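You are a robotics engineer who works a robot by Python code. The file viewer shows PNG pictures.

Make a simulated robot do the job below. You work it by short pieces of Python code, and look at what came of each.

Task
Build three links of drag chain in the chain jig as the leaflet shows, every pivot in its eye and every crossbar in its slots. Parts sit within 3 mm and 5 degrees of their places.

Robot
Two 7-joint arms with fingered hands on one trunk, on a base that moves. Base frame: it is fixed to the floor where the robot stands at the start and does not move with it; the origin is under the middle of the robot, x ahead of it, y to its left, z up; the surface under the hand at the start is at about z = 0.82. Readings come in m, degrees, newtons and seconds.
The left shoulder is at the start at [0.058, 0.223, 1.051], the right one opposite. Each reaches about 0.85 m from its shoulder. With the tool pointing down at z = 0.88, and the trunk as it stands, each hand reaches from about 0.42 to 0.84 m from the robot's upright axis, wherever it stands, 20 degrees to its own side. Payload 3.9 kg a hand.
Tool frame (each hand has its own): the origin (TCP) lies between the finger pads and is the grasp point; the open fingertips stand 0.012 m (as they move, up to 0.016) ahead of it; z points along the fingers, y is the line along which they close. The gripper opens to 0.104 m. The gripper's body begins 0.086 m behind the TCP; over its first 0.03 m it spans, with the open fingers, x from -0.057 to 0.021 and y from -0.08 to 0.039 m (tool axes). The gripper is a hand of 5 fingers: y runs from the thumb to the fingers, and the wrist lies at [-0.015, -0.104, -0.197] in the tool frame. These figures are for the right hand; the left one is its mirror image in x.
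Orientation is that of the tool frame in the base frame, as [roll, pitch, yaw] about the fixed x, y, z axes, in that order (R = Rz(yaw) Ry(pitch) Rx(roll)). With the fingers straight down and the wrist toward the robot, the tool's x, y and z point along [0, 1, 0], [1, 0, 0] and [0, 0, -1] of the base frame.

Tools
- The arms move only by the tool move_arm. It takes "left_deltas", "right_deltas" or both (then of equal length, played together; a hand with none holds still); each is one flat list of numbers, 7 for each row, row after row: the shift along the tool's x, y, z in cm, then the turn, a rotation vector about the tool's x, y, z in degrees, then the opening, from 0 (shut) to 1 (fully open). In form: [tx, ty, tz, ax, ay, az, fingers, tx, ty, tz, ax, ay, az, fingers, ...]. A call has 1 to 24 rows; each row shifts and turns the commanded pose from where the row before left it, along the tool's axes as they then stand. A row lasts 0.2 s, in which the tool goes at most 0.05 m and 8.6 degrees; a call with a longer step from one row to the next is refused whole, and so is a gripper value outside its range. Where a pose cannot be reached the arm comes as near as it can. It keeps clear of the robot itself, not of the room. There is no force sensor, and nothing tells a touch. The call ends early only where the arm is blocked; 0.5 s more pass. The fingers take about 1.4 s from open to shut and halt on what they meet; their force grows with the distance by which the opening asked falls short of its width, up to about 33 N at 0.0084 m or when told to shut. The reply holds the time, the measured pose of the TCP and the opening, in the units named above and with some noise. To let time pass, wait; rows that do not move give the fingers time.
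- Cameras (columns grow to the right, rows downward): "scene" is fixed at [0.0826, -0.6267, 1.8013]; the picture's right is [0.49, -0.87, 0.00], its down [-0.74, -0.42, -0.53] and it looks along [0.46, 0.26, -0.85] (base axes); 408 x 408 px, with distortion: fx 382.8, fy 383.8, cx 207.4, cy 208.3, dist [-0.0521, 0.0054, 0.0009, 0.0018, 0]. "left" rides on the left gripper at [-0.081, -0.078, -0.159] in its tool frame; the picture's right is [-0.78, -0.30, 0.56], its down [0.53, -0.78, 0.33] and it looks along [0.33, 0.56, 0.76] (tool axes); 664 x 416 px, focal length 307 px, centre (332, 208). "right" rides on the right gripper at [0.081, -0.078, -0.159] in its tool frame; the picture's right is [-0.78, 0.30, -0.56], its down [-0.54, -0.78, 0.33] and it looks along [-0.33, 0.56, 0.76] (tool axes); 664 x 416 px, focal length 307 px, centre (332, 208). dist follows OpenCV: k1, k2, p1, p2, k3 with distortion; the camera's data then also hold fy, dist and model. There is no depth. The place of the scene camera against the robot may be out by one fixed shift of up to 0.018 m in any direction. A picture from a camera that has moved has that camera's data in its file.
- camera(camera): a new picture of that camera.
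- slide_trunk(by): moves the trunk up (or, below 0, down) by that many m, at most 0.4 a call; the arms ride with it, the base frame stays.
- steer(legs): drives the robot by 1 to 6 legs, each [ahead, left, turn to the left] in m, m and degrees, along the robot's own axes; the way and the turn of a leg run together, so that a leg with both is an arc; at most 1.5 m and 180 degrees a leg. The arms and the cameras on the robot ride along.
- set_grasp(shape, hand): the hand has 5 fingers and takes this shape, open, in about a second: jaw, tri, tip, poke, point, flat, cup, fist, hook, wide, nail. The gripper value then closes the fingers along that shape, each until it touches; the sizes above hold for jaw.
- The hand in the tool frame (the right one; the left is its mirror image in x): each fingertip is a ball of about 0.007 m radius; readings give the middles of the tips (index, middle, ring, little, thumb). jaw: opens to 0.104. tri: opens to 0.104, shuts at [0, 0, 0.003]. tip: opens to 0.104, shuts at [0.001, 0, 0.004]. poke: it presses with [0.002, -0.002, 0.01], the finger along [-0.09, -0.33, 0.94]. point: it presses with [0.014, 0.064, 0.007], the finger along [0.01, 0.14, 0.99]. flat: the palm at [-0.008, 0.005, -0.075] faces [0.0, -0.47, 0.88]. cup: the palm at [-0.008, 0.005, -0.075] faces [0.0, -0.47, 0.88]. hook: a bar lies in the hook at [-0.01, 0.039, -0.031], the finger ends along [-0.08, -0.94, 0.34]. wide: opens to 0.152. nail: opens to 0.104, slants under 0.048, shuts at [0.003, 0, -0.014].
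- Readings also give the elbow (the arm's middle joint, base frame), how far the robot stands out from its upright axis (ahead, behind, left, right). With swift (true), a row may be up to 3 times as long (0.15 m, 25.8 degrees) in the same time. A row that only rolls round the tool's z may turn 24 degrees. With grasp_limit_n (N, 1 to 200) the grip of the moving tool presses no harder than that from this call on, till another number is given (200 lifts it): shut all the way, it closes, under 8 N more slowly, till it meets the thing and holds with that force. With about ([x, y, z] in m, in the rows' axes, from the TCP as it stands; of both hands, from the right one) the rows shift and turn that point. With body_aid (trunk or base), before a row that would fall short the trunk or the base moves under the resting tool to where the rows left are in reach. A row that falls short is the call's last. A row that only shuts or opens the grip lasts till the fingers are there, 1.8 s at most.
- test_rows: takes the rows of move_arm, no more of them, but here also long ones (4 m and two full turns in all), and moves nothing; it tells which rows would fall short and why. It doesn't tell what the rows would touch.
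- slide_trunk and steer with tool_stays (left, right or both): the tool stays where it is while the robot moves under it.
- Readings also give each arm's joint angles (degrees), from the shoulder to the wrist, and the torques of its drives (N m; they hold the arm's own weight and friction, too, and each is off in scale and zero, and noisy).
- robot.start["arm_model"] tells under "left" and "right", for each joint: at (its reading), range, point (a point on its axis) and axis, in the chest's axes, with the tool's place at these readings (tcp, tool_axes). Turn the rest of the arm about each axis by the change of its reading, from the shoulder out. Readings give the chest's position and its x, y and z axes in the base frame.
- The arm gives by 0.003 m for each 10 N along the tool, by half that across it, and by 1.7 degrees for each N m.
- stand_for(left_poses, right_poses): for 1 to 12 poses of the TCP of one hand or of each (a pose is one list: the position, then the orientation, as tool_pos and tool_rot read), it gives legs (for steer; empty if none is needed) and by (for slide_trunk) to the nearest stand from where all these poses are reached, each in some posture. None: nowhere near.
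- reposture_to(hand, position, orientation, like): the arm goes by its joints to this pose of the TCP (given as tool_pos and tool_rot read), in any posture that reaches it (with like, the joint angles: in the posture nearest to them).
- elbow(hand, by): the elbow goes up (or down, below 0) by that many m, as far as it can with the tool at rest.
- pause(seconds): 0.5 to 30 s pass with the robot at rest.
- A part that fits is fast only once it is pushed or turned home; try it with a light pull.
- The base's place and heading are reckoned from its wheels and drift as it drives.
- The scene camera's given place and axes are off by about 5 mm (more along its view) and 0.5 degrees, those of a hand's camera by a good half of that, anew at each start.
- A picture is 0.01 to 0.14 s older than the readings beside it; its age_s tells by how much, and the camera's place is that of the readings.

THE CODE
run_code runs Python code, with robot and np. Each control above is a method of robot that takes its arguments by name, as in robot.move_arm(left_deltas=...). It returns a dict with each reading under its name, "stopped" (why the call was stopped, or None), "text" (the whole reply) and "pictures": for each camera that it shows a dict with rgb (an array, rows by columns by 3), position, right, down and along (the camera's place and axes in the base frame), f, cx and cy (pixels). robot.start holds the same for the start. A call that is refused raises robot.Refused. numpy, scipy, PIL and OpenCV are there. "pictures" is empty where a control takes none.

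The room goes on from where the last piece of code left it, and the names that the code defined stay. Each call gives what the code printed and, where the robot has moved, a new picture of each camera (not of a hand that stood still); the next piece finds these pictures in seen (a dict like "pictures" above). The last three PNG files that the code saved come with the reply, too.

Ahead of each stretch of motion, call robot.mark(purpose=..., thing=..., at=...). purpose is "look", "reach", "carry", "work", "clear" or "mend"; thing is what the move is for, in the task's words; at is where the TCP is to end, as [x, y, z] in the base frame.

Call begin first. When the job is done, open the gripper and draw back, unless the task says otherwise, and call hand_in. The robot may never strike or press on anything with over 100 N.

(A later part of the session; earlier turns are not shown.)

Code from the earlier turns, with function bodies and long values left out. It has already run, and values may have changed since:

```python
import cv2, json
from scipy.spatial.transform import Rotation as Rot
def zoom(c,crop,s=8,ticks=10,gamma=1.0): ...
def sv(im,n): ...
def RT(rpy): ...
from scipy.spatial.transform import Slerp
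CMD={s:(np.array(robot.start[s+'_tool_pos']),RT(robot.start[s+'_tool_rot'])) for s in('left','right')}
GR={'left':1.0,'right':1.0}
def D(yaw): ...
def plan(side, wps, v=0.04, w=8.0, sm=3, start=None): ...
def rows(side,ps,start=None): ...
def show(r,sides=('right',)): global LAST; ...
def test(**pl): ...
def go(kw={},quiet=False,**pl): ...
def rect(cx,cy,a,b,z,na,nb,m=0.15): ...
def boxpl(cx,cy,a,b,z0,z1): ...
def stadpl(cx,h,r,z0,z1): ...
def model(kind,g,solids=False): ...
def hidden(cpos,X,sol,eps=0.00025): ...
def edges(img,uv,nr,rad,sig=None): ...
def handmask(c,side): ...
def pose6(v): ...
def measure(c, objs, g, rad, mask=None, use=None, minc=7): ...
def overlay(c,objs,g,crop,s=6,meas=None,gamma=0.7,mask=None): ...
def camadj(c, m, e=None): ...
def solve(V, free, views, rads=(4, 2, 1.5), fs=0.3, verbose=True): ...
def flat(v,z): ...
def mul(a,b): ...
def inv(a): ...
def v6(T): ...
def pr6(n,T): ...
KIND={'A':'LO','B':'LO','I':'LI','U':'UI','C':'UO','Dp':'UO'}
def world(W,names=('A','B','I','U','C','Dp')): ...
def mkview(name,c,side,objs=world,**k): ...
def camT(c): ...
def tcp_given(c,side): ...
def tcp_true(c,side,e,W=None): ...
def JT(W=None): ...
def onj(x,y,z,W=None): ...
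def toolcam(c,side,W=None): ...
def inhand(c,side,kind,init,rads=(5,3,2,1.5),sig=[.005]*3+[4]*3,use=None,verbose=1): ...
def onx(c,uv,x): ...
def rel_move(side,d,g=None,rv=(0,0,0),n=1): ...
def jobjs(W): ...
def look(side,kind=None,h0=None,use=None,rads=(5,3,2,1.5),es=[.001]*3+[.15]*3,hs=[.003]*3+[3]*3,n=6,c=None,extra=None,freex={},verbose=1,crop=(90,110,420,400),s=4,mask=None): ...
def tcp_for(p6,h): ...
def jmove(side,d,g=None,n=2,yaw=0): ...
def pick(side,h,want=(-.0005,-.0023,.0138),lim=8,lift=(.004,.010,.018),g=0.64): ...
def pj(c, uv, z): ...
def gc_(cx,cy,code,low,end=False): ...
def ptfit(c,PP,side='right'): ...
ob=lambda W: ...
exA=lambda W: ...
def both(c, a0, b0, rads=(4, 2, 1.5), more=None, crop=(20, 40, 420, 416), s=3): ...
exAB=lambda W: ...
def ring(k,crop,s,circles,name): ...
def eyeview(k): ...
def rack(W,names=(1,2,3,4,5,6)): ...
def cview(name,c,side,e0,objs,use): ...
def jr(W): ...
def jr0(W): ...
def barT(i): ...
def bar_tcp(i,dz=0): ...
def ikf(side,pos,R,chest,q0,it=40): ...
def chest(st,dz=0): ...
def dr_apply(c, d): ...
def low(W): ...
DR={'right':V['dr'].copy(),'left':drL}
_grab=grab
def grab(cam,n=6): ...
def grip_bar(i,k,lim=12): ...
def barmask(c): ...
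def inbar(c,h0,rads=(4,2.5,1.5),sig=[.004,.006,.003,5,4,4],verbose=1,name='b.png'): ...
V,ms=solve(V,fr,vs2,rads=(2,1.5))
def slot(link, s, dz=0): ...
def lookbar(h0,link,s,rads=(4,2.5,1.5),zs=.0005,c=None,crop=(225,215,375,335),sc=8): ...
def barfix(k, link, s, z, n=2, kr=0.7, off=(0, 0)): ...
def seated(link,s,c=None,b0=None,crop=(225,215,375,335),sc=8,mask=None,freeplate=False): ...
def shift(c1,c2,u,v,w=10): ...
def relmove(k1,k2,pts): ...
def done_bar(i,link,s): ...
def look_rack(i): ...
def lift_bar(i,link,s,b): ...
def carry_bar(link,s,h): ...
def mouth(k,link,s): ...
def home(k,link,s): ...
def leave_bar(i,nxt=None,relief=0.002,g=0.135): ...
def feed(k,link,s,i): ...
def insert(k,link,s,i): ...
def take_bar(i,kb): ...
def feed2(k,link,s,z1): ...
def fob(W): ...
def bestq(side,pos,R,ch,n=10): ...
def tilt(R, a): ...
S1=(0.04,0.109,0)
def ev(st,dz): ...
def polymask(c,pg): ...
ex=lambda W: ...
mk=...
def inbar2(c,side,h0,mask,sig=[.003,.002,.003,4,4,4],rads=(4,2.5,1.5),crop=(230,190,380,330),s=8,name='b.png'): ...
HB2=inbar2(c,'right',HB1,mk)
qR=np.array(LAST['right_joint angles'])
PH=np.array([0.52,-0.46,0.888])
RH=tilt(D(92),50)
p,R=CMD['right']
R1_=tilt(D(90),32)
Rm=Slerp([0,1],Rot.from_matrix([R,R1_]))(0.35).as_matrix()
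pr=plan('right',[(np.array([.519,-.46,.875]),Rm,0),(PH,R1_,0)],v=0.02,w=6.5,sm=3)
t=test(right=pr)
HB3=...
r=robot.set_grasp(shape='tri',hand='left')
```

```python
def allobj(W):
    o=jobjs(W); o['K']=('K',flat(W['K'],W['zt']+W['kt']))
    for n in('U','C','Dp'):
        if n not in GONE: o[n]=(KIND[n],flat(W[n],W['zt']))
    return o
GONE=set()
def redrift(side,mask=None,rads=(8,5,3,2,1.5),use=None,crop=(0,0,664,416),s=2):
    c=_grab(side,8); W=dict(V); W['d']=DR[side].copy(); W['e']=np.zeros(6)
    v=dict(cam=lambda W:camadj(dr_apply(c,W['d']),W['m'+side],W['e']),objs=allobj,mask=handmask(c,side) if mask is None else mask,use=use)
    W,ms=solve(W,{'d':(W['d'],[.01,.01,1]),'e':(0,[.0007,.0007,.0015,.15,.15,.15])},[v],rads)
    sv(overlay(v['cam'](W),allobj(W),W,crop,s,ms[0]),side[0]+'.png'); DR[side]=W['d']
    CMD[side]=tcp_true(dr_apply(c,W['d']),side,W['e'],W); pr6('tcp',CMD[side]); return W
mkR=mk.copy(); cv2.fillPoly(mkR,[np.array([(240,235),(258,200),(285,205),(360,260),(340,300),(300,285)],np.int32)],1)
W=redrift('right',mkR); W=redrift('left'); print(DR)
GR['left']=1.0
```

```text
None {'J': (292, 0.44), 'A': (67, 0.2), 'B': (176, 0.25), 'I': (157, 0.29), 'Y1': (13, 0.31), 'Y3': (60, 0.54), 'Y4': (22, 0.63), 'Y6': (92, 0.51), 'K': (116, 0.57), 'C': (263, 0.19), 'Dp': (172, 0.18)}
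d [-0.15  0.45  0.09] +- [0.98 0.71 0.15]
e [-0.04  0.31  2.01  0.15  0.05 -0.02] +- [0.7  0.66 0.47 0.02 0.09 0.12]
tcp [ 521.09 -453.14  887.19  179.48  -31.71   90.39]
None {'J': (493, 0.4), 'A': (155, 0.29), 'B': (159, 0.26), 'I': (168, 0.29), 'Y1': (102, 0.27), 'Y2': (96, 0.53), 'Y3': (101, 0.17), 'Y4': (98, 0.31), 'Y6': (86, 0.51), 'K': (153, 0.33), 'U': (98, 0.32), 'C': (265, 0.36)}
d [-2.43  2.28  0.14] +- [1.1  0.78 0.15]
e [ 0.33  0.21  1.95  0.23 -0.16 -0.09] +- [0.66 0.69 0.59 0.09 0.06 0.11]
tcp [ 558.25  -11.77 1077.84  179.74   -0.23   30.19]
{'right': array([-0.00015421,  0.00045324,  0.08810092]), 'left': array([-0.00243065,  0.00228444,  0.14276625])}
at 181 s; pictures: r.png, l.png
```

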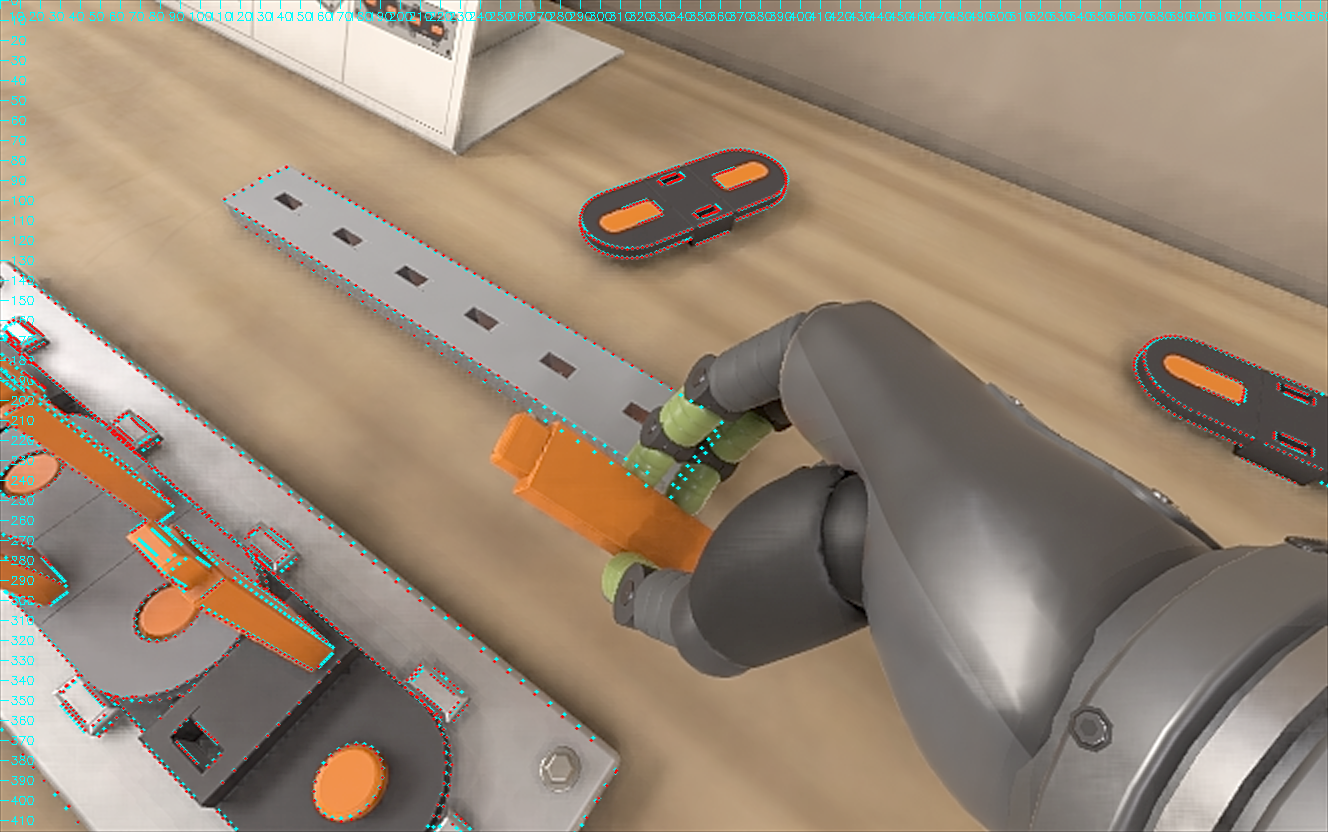

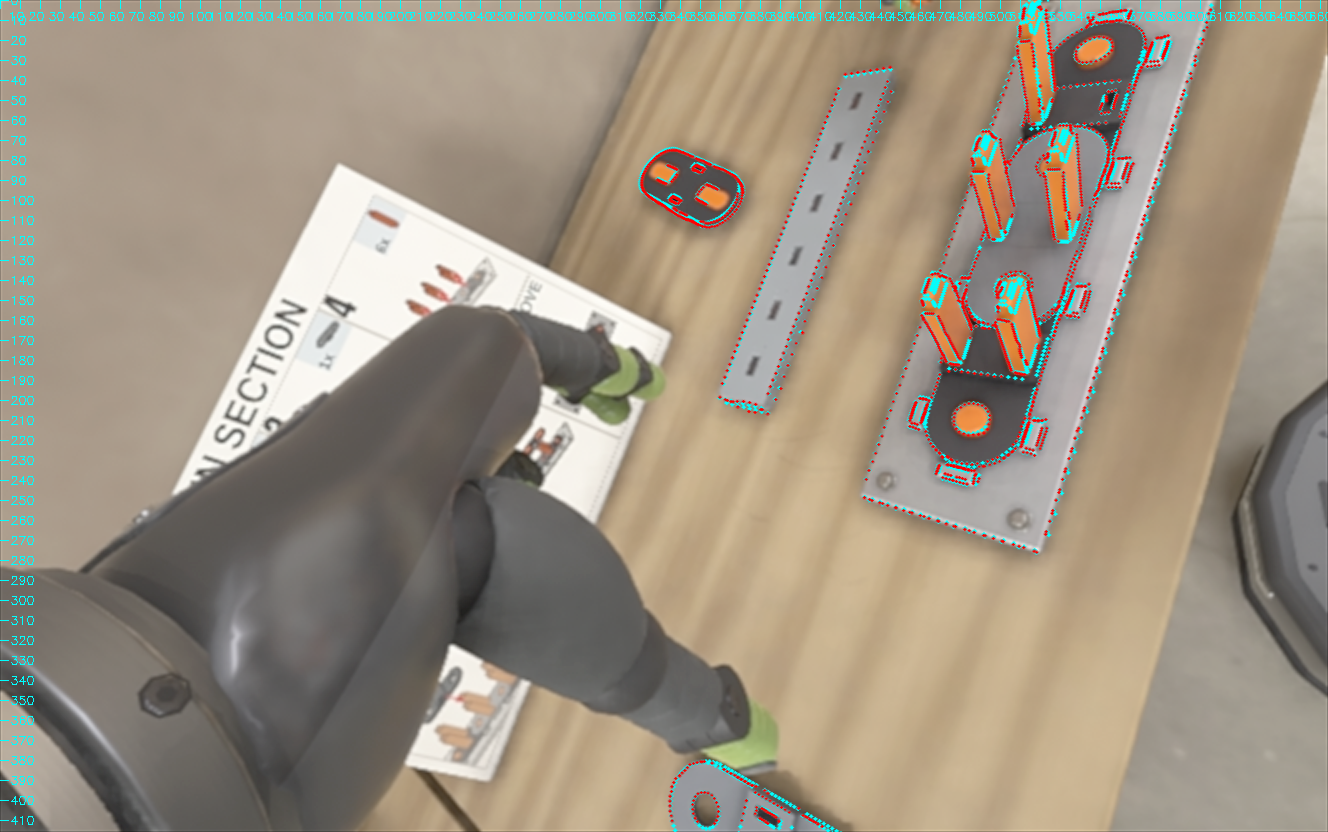

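```python
c=grab('right',6); HB3=inbar2(c,'right',HB3,mk,name=None); pr6('bar in hand',HB3)
p,R=CMD['right']; RH=tilt(D(91),50); TR=(p.copy(),RH)
TLrel=mul(HB3,(np.array([0,0,.007]),np.eye(3))); TL=mul(TR,TLrel); pr6('TL',TL)
preL=TL[0]-TL[1][:,2]*.040
prR=plan('right',[(TR[0],RH,0)],v=0.02,w=3,sm=2)
prL=plan('left',[(preL-TL[1][:,2]*.06+[0,.01,0],TL[1],0.3),(preL,TL[1],0.27,0.02)],v=0.04,w=6,sm=3)
t=test(left=prL,right=prR)
t2=test(left=prL+[(preL+(TL[0]-preL)*f,TL[1],0.27) for f in(.5,1)],right=prR)
if 'every row' in t['text']:
    robot.mark(purpose='mend',thing='fallen crossbar: hand-over to the left hand',at=TL[0].tolist()); r=go(left=prL,right=prR)
```

```text
bar in hand [ 44.68   0.9    1.88 -81.43  -4.05  88.62]
TL [ 521.62 -426.61  914.24  148.58    1.54    4.99]
15 rows: every row is in reach
left fingertips at the last pose, as now bent (base frame): [[0.518, -0.46, 0.979], [0.535, -0.459, 0.978], [0.544, -0.372, 0.992], [0.555, -0.367, 0.994], [0.515, -0.359, 0.919]]
right fingertips at the last pose, as now bent (base frame): [[0.538, -0.446, 0.892], [0.538, -0.458, 0.878], [0.517, -0.521, 0.91], [0.516, -0.533, 0.905], [0.503, -0.452, 0.887]]
17 rows: every row is in reach
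left fingertips at the last pose, as now bent (base frame): [[0.518, -0.48, 0.945], [0.535, -0.48, 0.944], [0.544, -0.393, 0.958], [0.556, -0.388, 0.96], [0.516, -0.38, 0.885]]
right fingertips at the last pose, as now bent (base frame): [[0.538, -0.446, 0.892], [0.538, -0.458, 0.878], [0.517, -0.521, 0.91], [0.516, -0.533, 0.905], [0.503, -0.452, 0.887]]
t 184.8 stopped None
left [0.5197, -0.4076, 0.9506] [148.6, 1.9, 4.7] err mm [-1.  -1.8  2.2] deg [-0.   0.4 -0.3] gap 0.0267
  q [79.6, 2.3, -59.8, 84.0, 83.8, -48.9, -16.9] tq [16.94, -3.42, 5.47, 2.83, 0.33, 1.11, -0.02]
  tips [[-0.0093, 0.0207, 0.0038], [0.0083, 0.0215, 0.0042], [0.0245, -0.0075, -0.0546], [0.0359, -0.0086, -0.0613], [-0.0003, -0.0226, 0.0031]]
right [0.5201, -0.4557, 0.8876] [-179.7, -49.9, 90.6] err mm [-1.  -2.6  0.4] deg [-0.1  0.2 -0.2] gap 0.0222
  q [-35.9, 95.4, 34.5, 111.7, 131.5, -27.3, 13.3] tq [8.32, 9.42, 7.71, -0.5, 0.37, 0.67, 0.03]
  tips [[0.0077, 0.0183, 0.0042], [-0.0081, 0.0187, 0.0047], [-0.0257, -0.004, -0.0649], [-0.0368, -0.0053, -0.0706], [0.0006, -0.0164, 0.0014]]
at 185 s; pictures: scene, right, left
```

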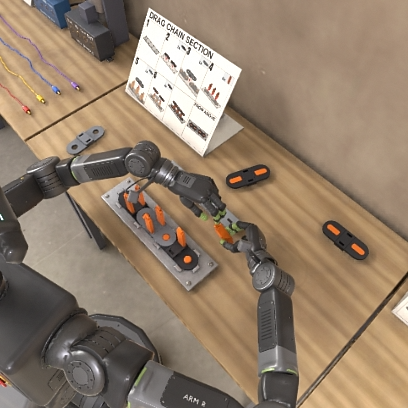

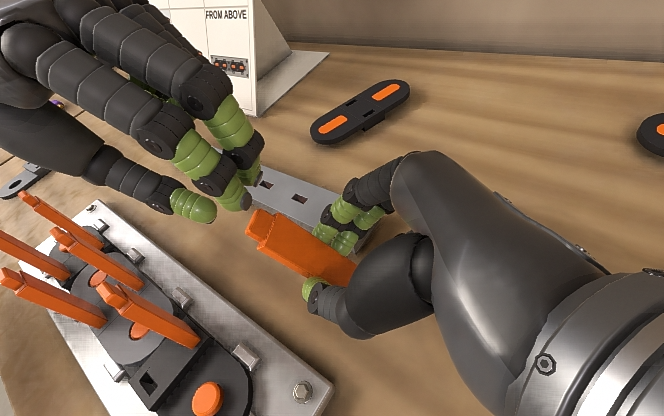

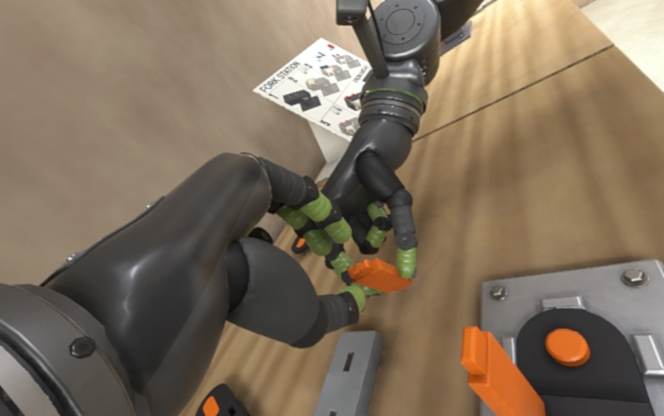

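```python
cR=grab('right',8); cL=grab('left',8)
mR=mk.copy(); cv2.fillPoly(mR,[np.array([(0,0),(170,0),(270,140),(255,205),(215,230),(150,205),(0,140)],np.int32)],1)
mL=polymask(cL,[(0,264),(52,268),(104,220),(164,186),(224,147),(259,149),(310,170),(335,150),(330,0),(480,0),(425,140),(420,280),(405,283),(398,268),(380,256),(356,258),(346,275),(368,290),(368,305),(345,330),(300,353),(232,325),(219,370),(189,416),(0,416)])
F1=mul(tcp_true(cR,'right',np.zeros(6)),HB3)
W=dict(V); W['f']=np.zeros(6); W['eR']=np.zeros(6); W['eL']=np.zeros(6)
def ob2(W):
    o=allobj(W); o['F']=('X',mul(F1,pose6(W['f']))); return o
vs=[dict(cam=lambda W:camadj(cR,W['mright'],W['eR']),objs=ob2,mask=mR,use=['A','B','I','K','C','F','J']),dict(cam=lambda W:camadj(cL,W['mleft'],W['eL']),objs=ob2,mask=mL,use=['B','K','F','J','Y6'])]
W,ms=solve(W,{'f':(0,[.003]*3+[4]*3),'eR':(0,[.002]*3+[.2]*3),'eL':(0,[.003]*3+[.3]*3)},vs,(6,4,2.5,1.5))
TRt=tcp_true(cR,'right',W['eR']); TLt=tcp_true(cL,'left',W['eL']); Fw=mul(F1,pose6(W['f']))
pr6('in right',mul(inv(TRt),Fw)); pr6('in left',mul(inv(TLt),Fw)); pr6('left',TLt)
sv(overlay(vs[0]['cam'](W),ob2(W),W,(150,150,380,330),6,ms[0]),'r.png'); sv(overlay(vs[1]['cam'](W),ob2(W),W,(310,220,440,320),10,ms[1]),'l.png'); sv(overlay(vs[1]['cam'](W),ob2(W),W,(300,230,664,416),4,ms[1]),'l2.png')
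```

```text
None {'J': (381, 0.45), 'A': (111, 0.34), 'B': (165, 0.34), 'I': (167, 0.25), 'K': (36, 0.66), 'C': (262, 0.12), 'F': (58, 0.2)}
None {'J': (95, 0.59), 'B': (87, 0.32), 'Y6': (64, 0.37), 'K': (34, 0.16), 'F': (70, 0.11)}
f [ 0.23  0.28  1.4  -1.21  1.72  3.38] +- [0.14 0.14 0.13 0.18 0.27 0.58]
eR [ 0.89 -0.44  1.35  0.13  0.08 -0.08] +- [0.12 0.22 0.12 0.03 0.02 0.02]
eL [-1.07  1.7   2.4  -0.19  0.12 -0.08] +- [0.16 0.25 0.19 0.07 0.05 0.05]
in right [ 44.22  -0.6    1.66 -82.56  -0.57  87.53]
in left [-1.72  1.81 34.91 -1.5   2.    3.48]
left [ 521.39 -405.29  947.48  148.94    1.94    4.96]
at 185 s; pictures: r.png, l.png, l2.png
```

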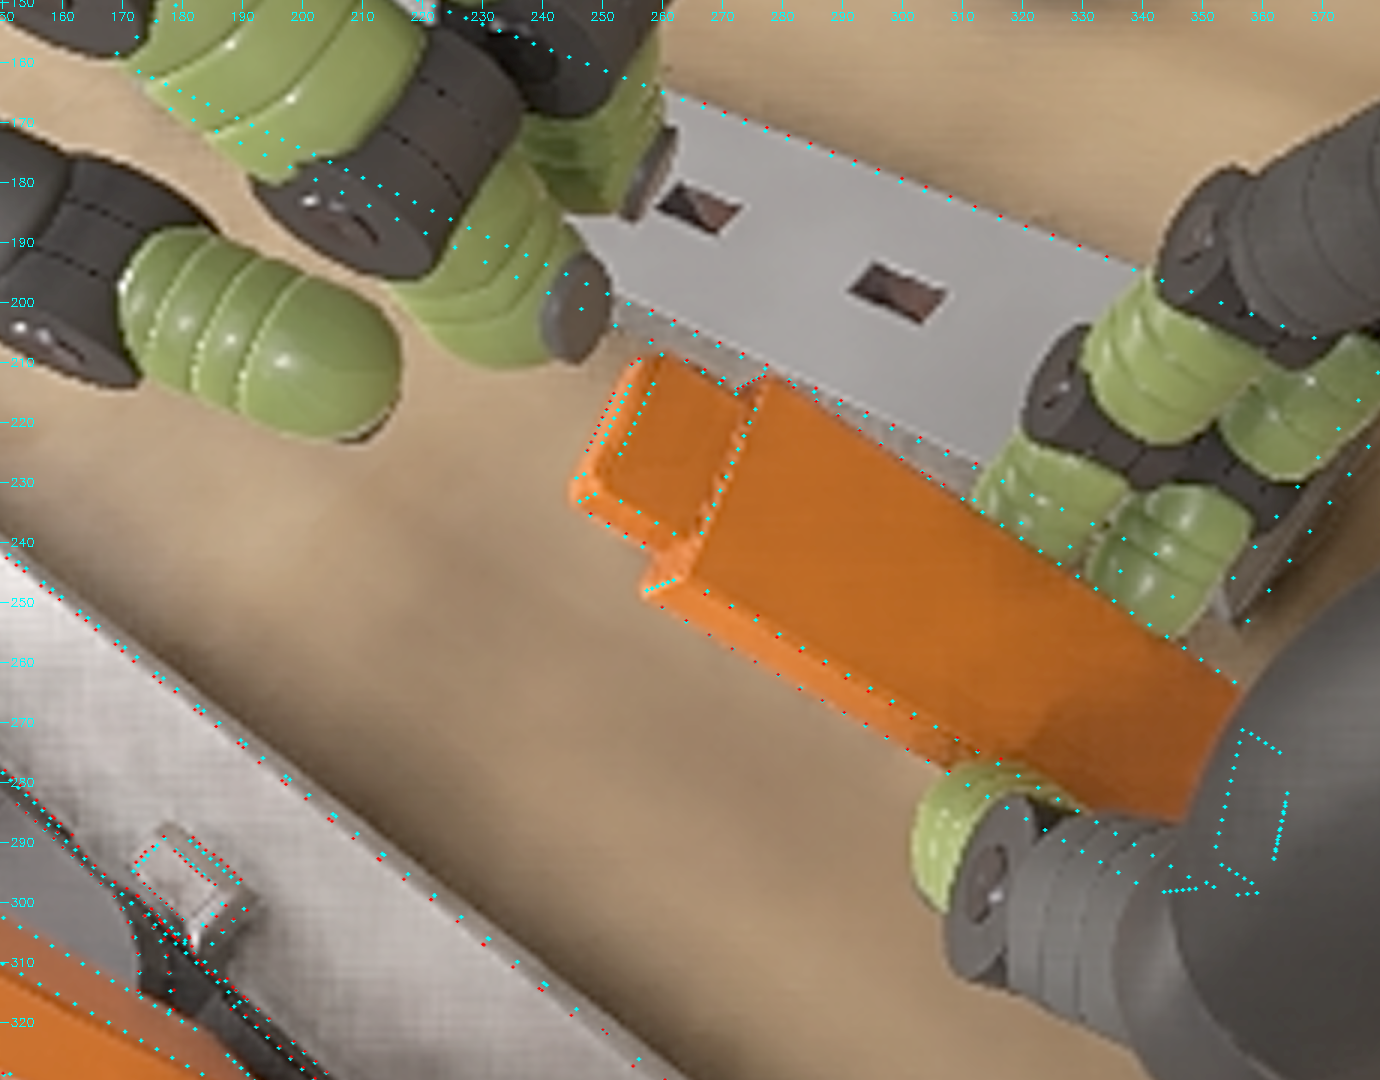

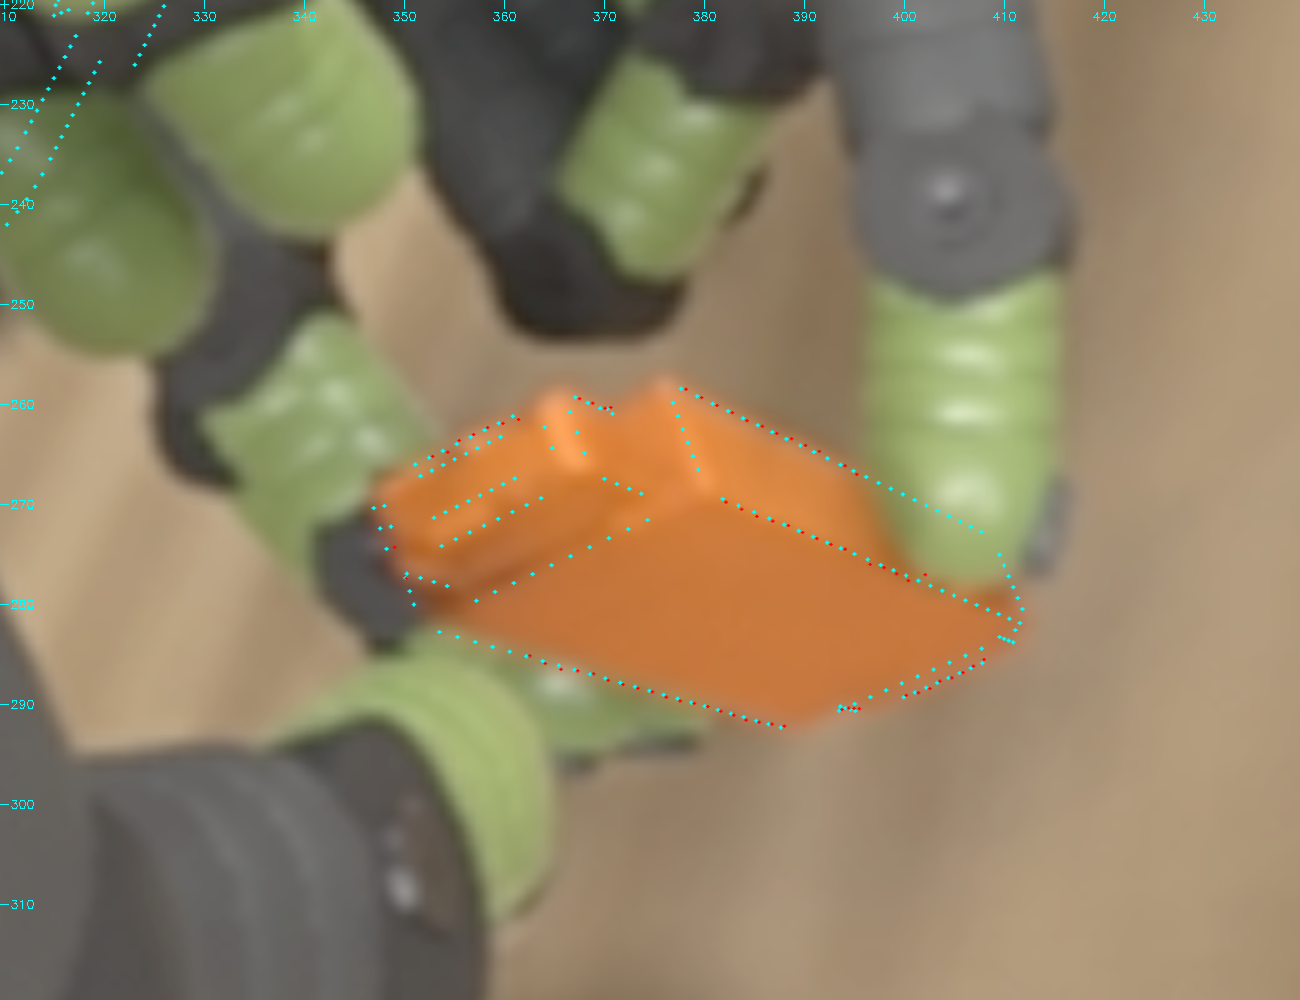

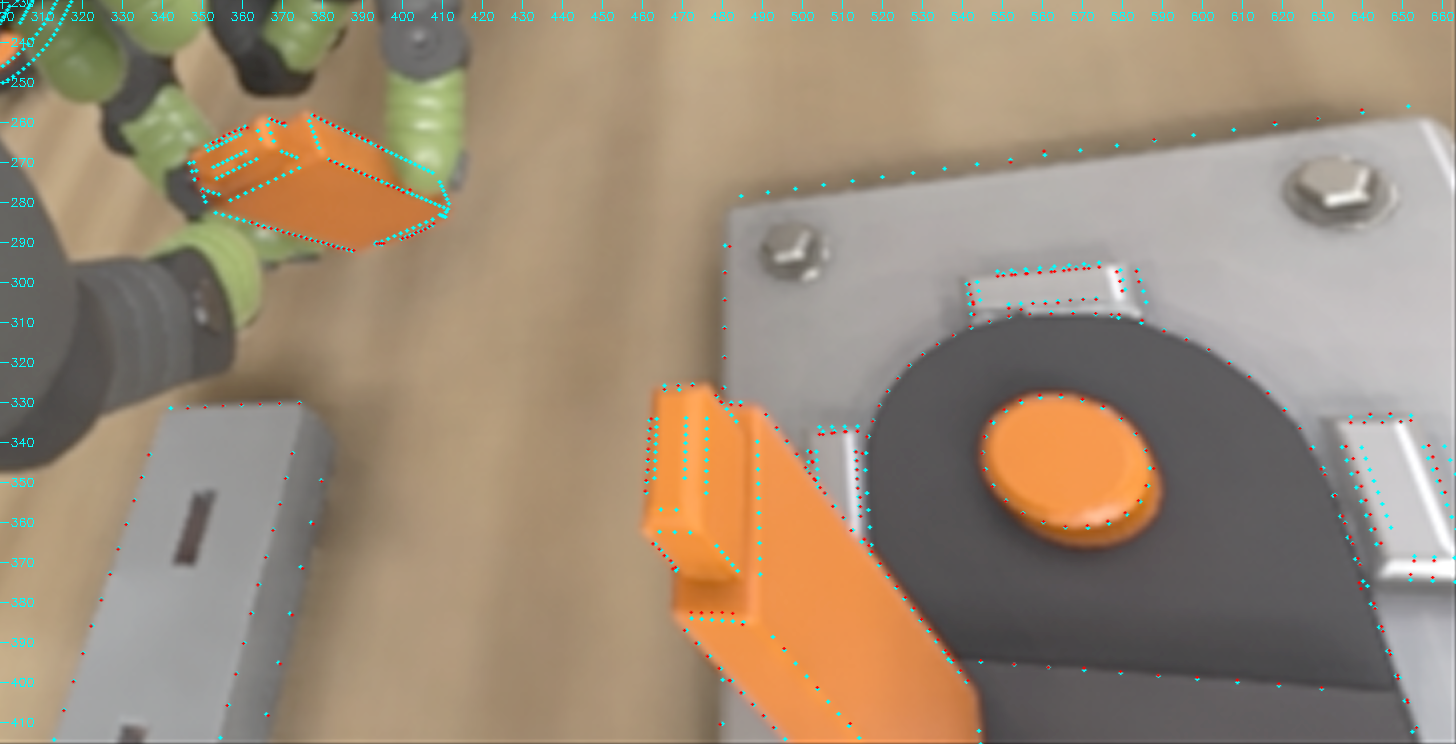

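```python
CMD['left']=TLt; CMD['right']=TRt
goalL=mul(Fw,inv((np.array([0,-.0008,-.007]),RT([0,0,3.5])))); p,R=TLt
Rs=Slerp([0,1],Rot.from_matrix([R,goalL[1]])); d=R.T@(goalL[0]-p)
a=[(p+R@(d*[fl,fl,f]),Rs(fl).as_matrix(),0.25) for f,fl in((.25,.5),(.55,.9),(.8,1),(.94,1),(1,1))]
t=test(left=a)
if 'every row' in t['text']: r=go(left=a)
cR=grab('right',6); cL=grab('left',6)
a_,_=zoom(cR,(180,130,380,320),6); sv(a_,'r.png'); a_,_=zoom(cL,(290,200,420,320),9); sv(a_,'l.png')
```

```text
5 rows: every row is in reach
left fingertips at the last pose, as now bent (base frame): [[0.513, -0.453, 0.925], [0.531, -0.451, 0.925], [0.541, -0.394, 0.959], [0.552, -0.389, 0.963], [0.518, -0.416, 0.902]]
t 186.2 stopped None
left [0.5201, -0.4331, 0.9161] [147.3, 0.2, 5.7] err mm [-0.7 -3.7  3. ] deg [-0.  -0.1 -0.3] gap 0.026
  q [76.7, 0.1, -63.2, 81.8, 80.3, -42.9, -18.5] tq [16.79, -4.48, 4.99, 3.3, 0.18, 1.29, -0.11]
  tips [[-0.0083, 0.0199, 0.0037], [0.0086, 0.02, 0.0036], [0.0245, -0.0075, -0.0546], [0.0359, -0.0086, -0.0613], [-0.0005, -0.0211, 0.0026]]
at 186 s; pictures: scene, left, r.png, l.png
```

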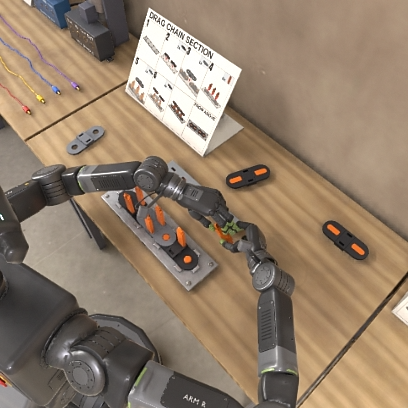

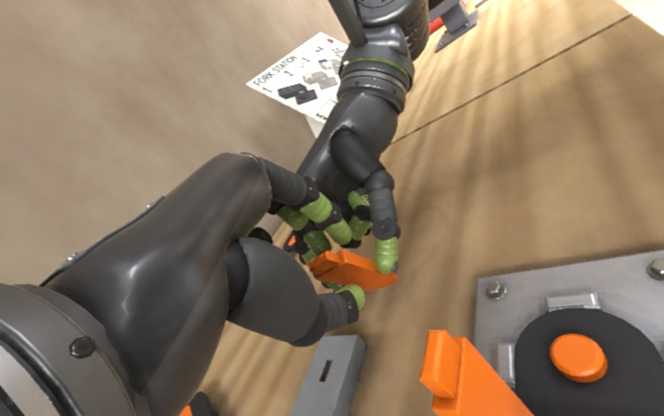

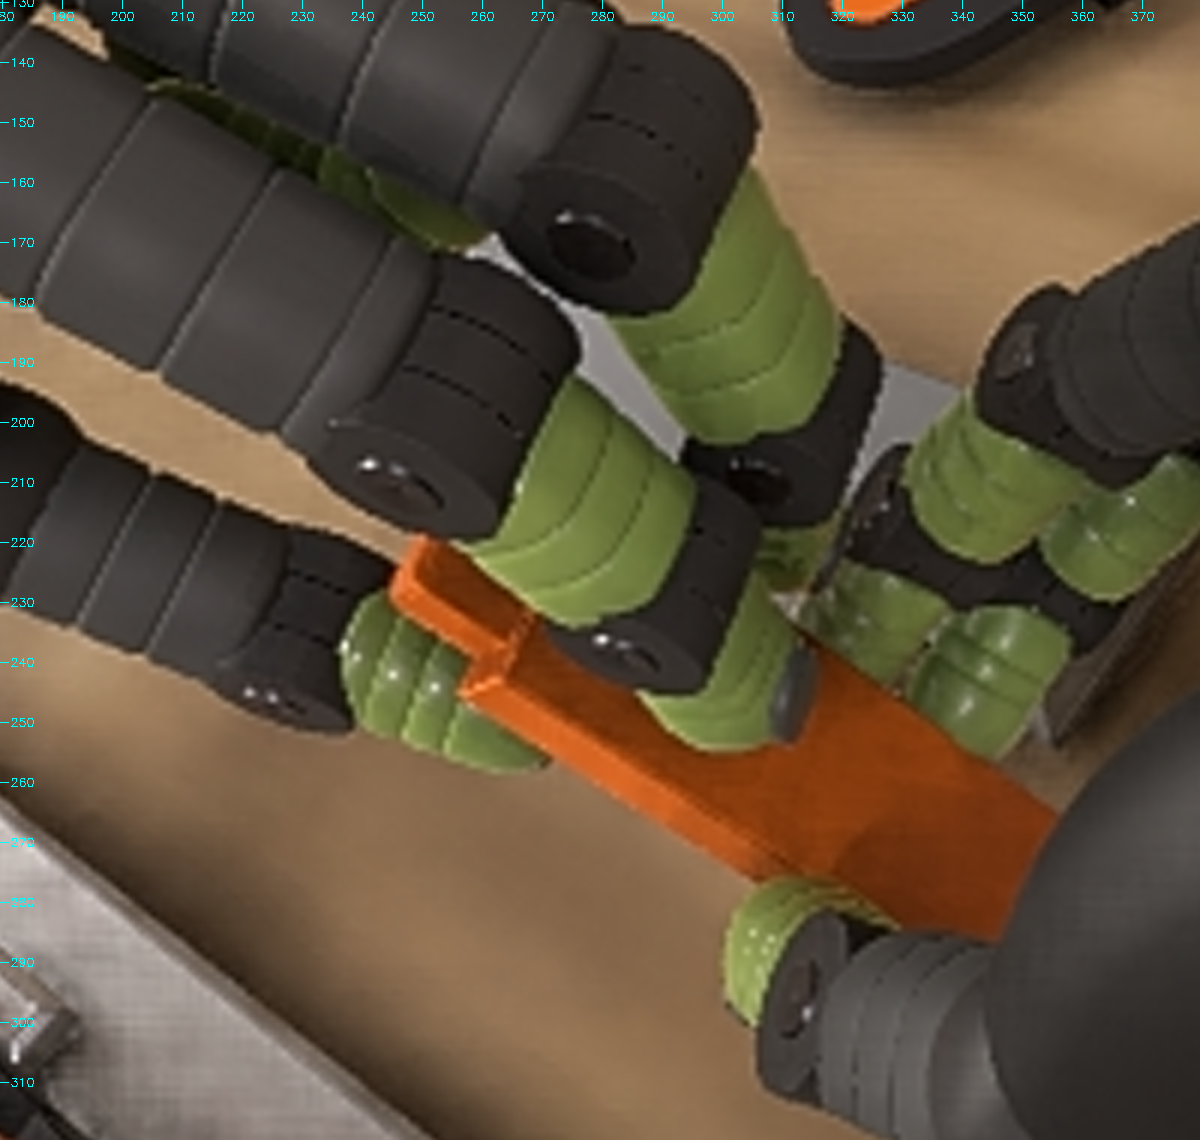

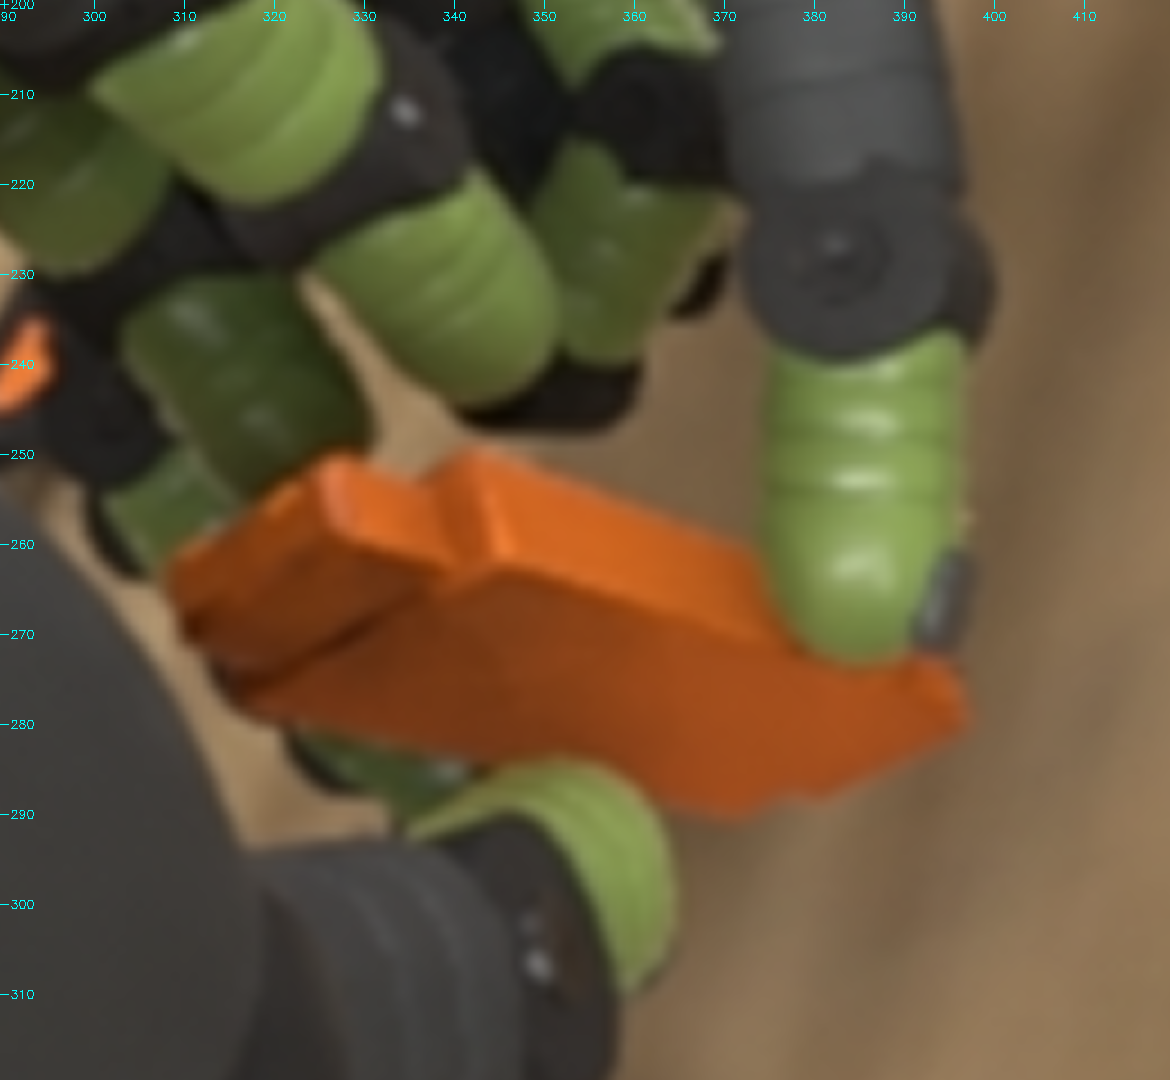

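```python
mL=polymask(cL,[(0,264),(52,268),(104,220),(164,186),(224,147),(259,149),(310,170),(335,150),(330,0),(480,0),(425,140),(402,272),(378,275),(372,258),(346,246),(330,246),(322,247),(304,262),(312,280),(332,284),(358,281),(368,290),(368,305),(345,330),(300,353),(232,325),(219,370),(189,416),(0,416)])
W=dict(V); W['f']=np.zeros(6); W['eL']=np.zeros(6)
def ob2(W):
    o=allobj(W); o['F']=('X',mul(Fw,pose6(W['f']))); return o
vs=[dict(cam=lambda W:camadj(cL,W['mleft'],W['eL']),objs=ob2,mask=mL,use=['B','K','F','J','Y6'])]
W['eL']=np.array([-.001,.0017,.0024,-.19,.12,-.08])
W,ms=solve(W,{'f':(0,[.0005]*3+[.5]*3),'eL':(W['eL'],[.002]*3+[.2]*3)},vs,(4,2.5,1.5))
TLt=tcp_true(cL,'left',W['eL']); pr6('in left',mul(inv(TLt),mul(Fw,pose6(W['f']))))
sv(overlay(vs[0]['cam'](W),ob2(W),W,(290,220,420,320),10,ms[0]),'l.png')
```

```text
None {'J': (82, 0.78), 'B': (57, 0.26), 'Y6': (42, 0.27), 'K': (24, 0.21), 'F': (71, 0.18)}
f [ 0.7  -0.3  -0.38 -0.48 -0.74 -0.02] +- [0.27 0.24 0.4  0.17 0.29 0.39]
eL [-1.95  3.26  3.64 -0.26  0.34 -0.11] +- [0.14 0.2  0.2  0.07 0.06 0.05]
in left [-0.12 -1.65 -7.87 -0.8  -0.5   3.35]
at 186 s; pictures: l.png
```

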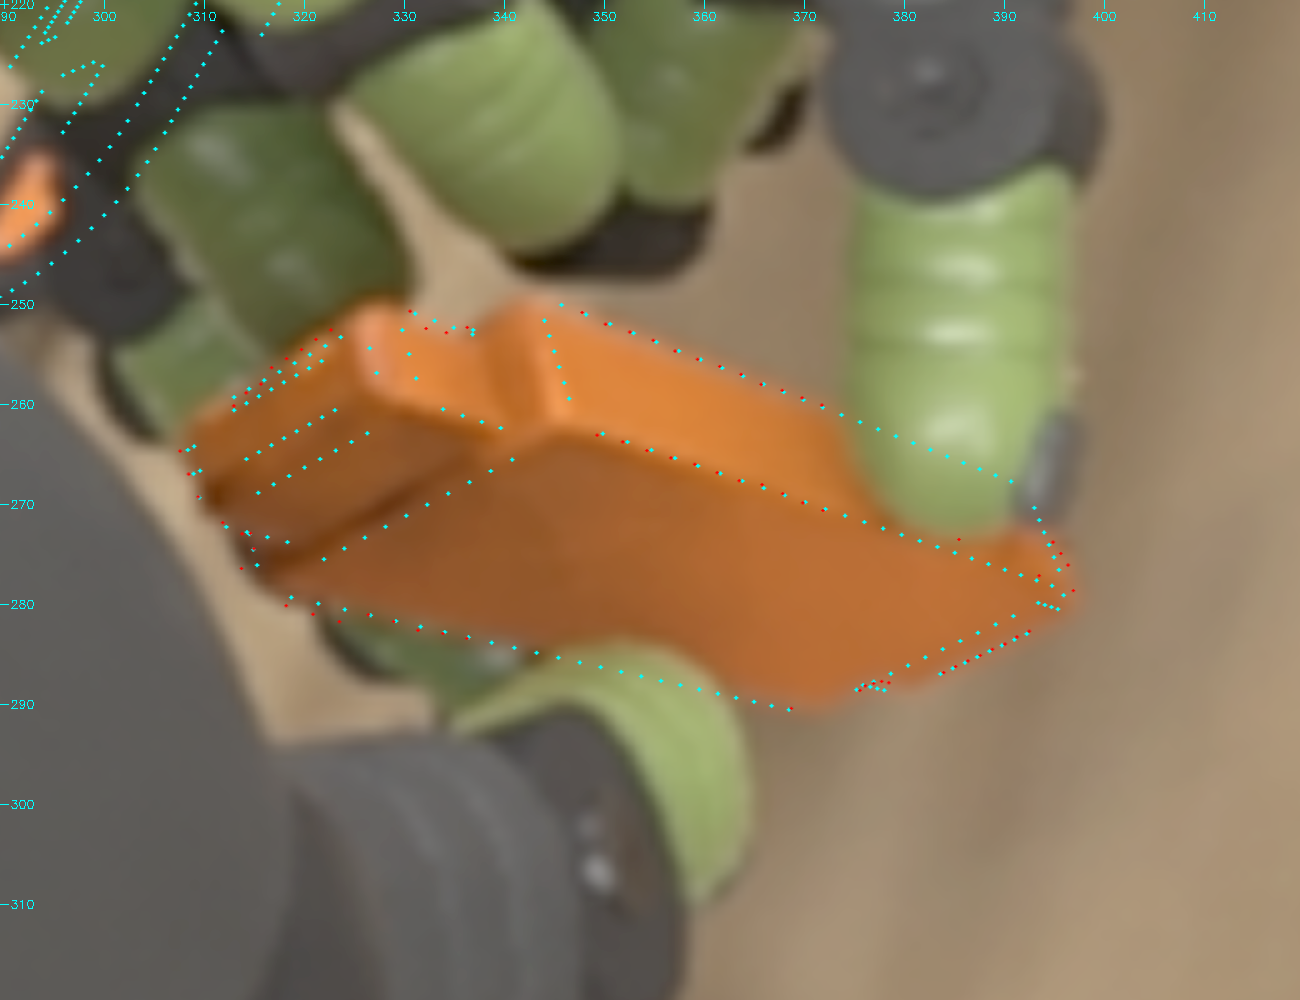

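```python
CMD['left']=TLt; p,R=TLt
r=go(left=[(p,R,0)],kw=dict(grasp_limit_n=12))
cR=grab('right',6); cL=grab('left',6)
a_,_=zoom(cR,(180,130,380,320),5); sv(a_,'r.png'); a_,_=zoom(cL,(290,200,420,320),8); sv(a_,'l.png')
```

```text
t 187.5 stopped None
left [0.52, -0.4331, 0.9162] [147.2, 0.2, 5.7] err mm [-1.7 -3.   3.2] deg [-0.4 -0.3 -0. ] gap 0.0033
  q [76.7, 0.1, -63.2, 81.8, 80.2, -42.9, -18.5] tq [16.23, -4.23, 4.72, 3.15, 0.16, 1.17, -0.17]
  tips [[-0.0087, 0.0079, 0.005], [0.0091, 0.0097, 0.0033], [0.0246, -0.0075, -0.0581], [0.0353, -0.0079, -0.0638], [0.0008, -0.0105, 0.0031]]
at 188 s; pictures: scene, left, r.png, l.png
```

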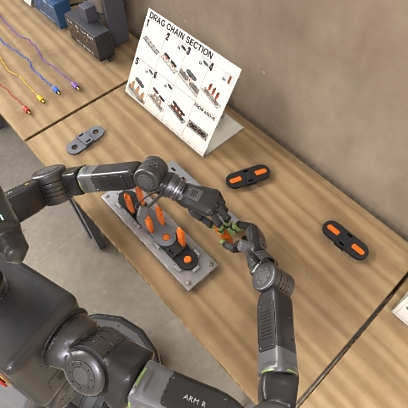

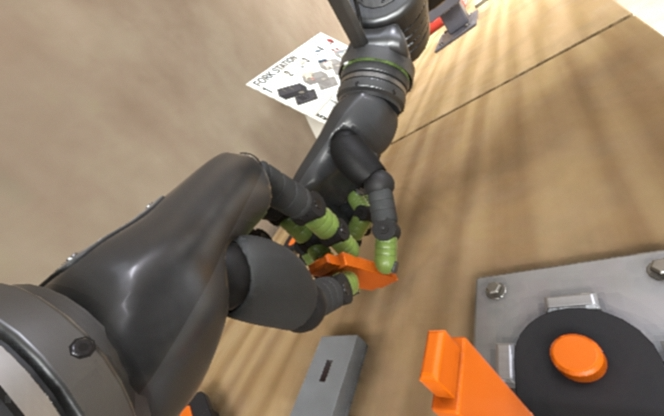

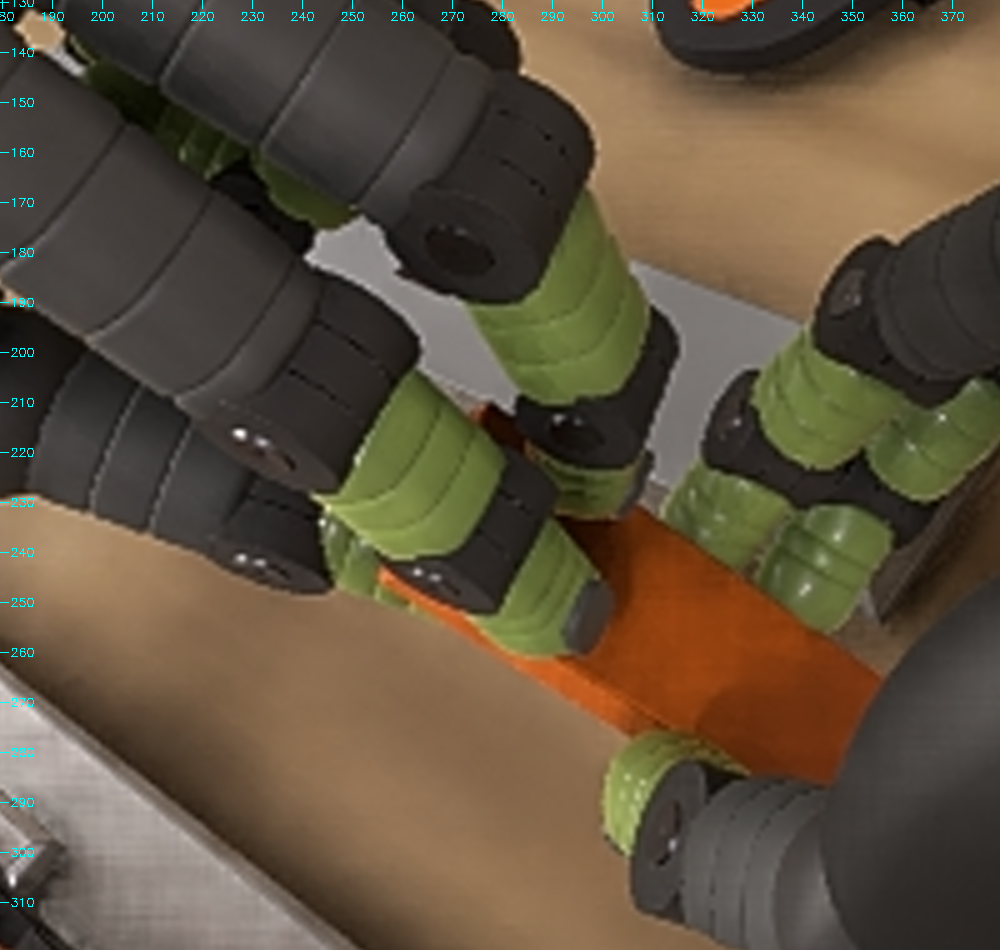

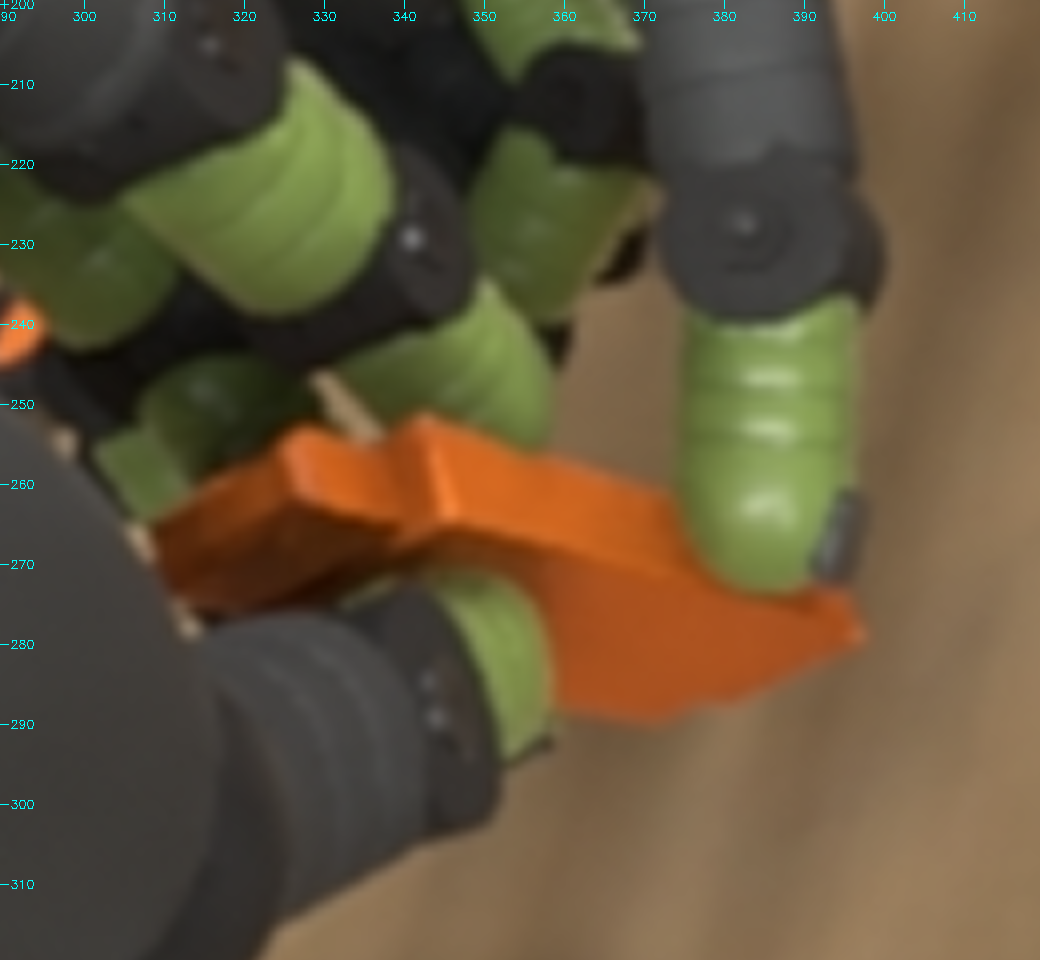

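```python
HL=v6(mul((np.array([-.0001,-.0014,-.0079]),RT([0,-.5,3.4])),(np.array([0,0,V['xh']]),RT([180,0,0])))); print(HL)
t_,R_=tcp_for(slot('B',1,.0115+.009),HL); pr6('goal',(t_,R_)); Jr=JT()[1]
p,R=CMD['right']; back=-R[:,2]
aR=[(p,R,0.42)]+[(p+back*d-R[:,0]*.1*d,R,0.45) for d in(.008,.025,.05,.075,.095,.105)]
pl,Rl=CMD['left']; sl_=Slerp([0,1],Rot.from_matrix([Rl,R_]))
print('start in jig',mul(inv(JT()),CMD['left'])[0])
w=[(t_+Jr@[-.062,-.100,.018],sl_(0.6).as_matrix(),0),(t_+Jr@[-.056,-.045,.012],R_,0),(t_+Jr@[-.044,-.005,.007],R_,0,.018),(t_+Jr@[-.012,.002,.003],R_,0,.016),(t_,R_,0,0.008)]
prL=[(pl,Rl,0)]*3+plan('left',w,v=0.026,w=7.5)
print(len(prL))
t=test(left=prL,right=aR)
```

```text
[ -0.00071418  -0.00143649   0.06260168 180.          -0.5          3.4       ]
goal [ 428.31 -335.83  925.63  179.97   -0.5    76.4 ]
start in jig [-0.15145731 -0.10062438  0.08434813]
22
22 rows: every row is in reach
left fingertips at the last pose, as now bent (base frame): [[0.432, -0.349, 0.923], [0.437, -0.332, 0.924], [0.425, -0.312, 0.985], [0.426, -0.301, 0.991], [0.416, -0.336, 0.924]]
right fingertips at the last pose, as now bent (base frame): [[0.539, -0.534, 0.951], [0.539, -0.544, 0.938], [0.518, -0.608, 0.97], [0.517, -0.621, 0.964], [0.504, -0.54, 0.947]]
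at 188 s; pictures: scene
```

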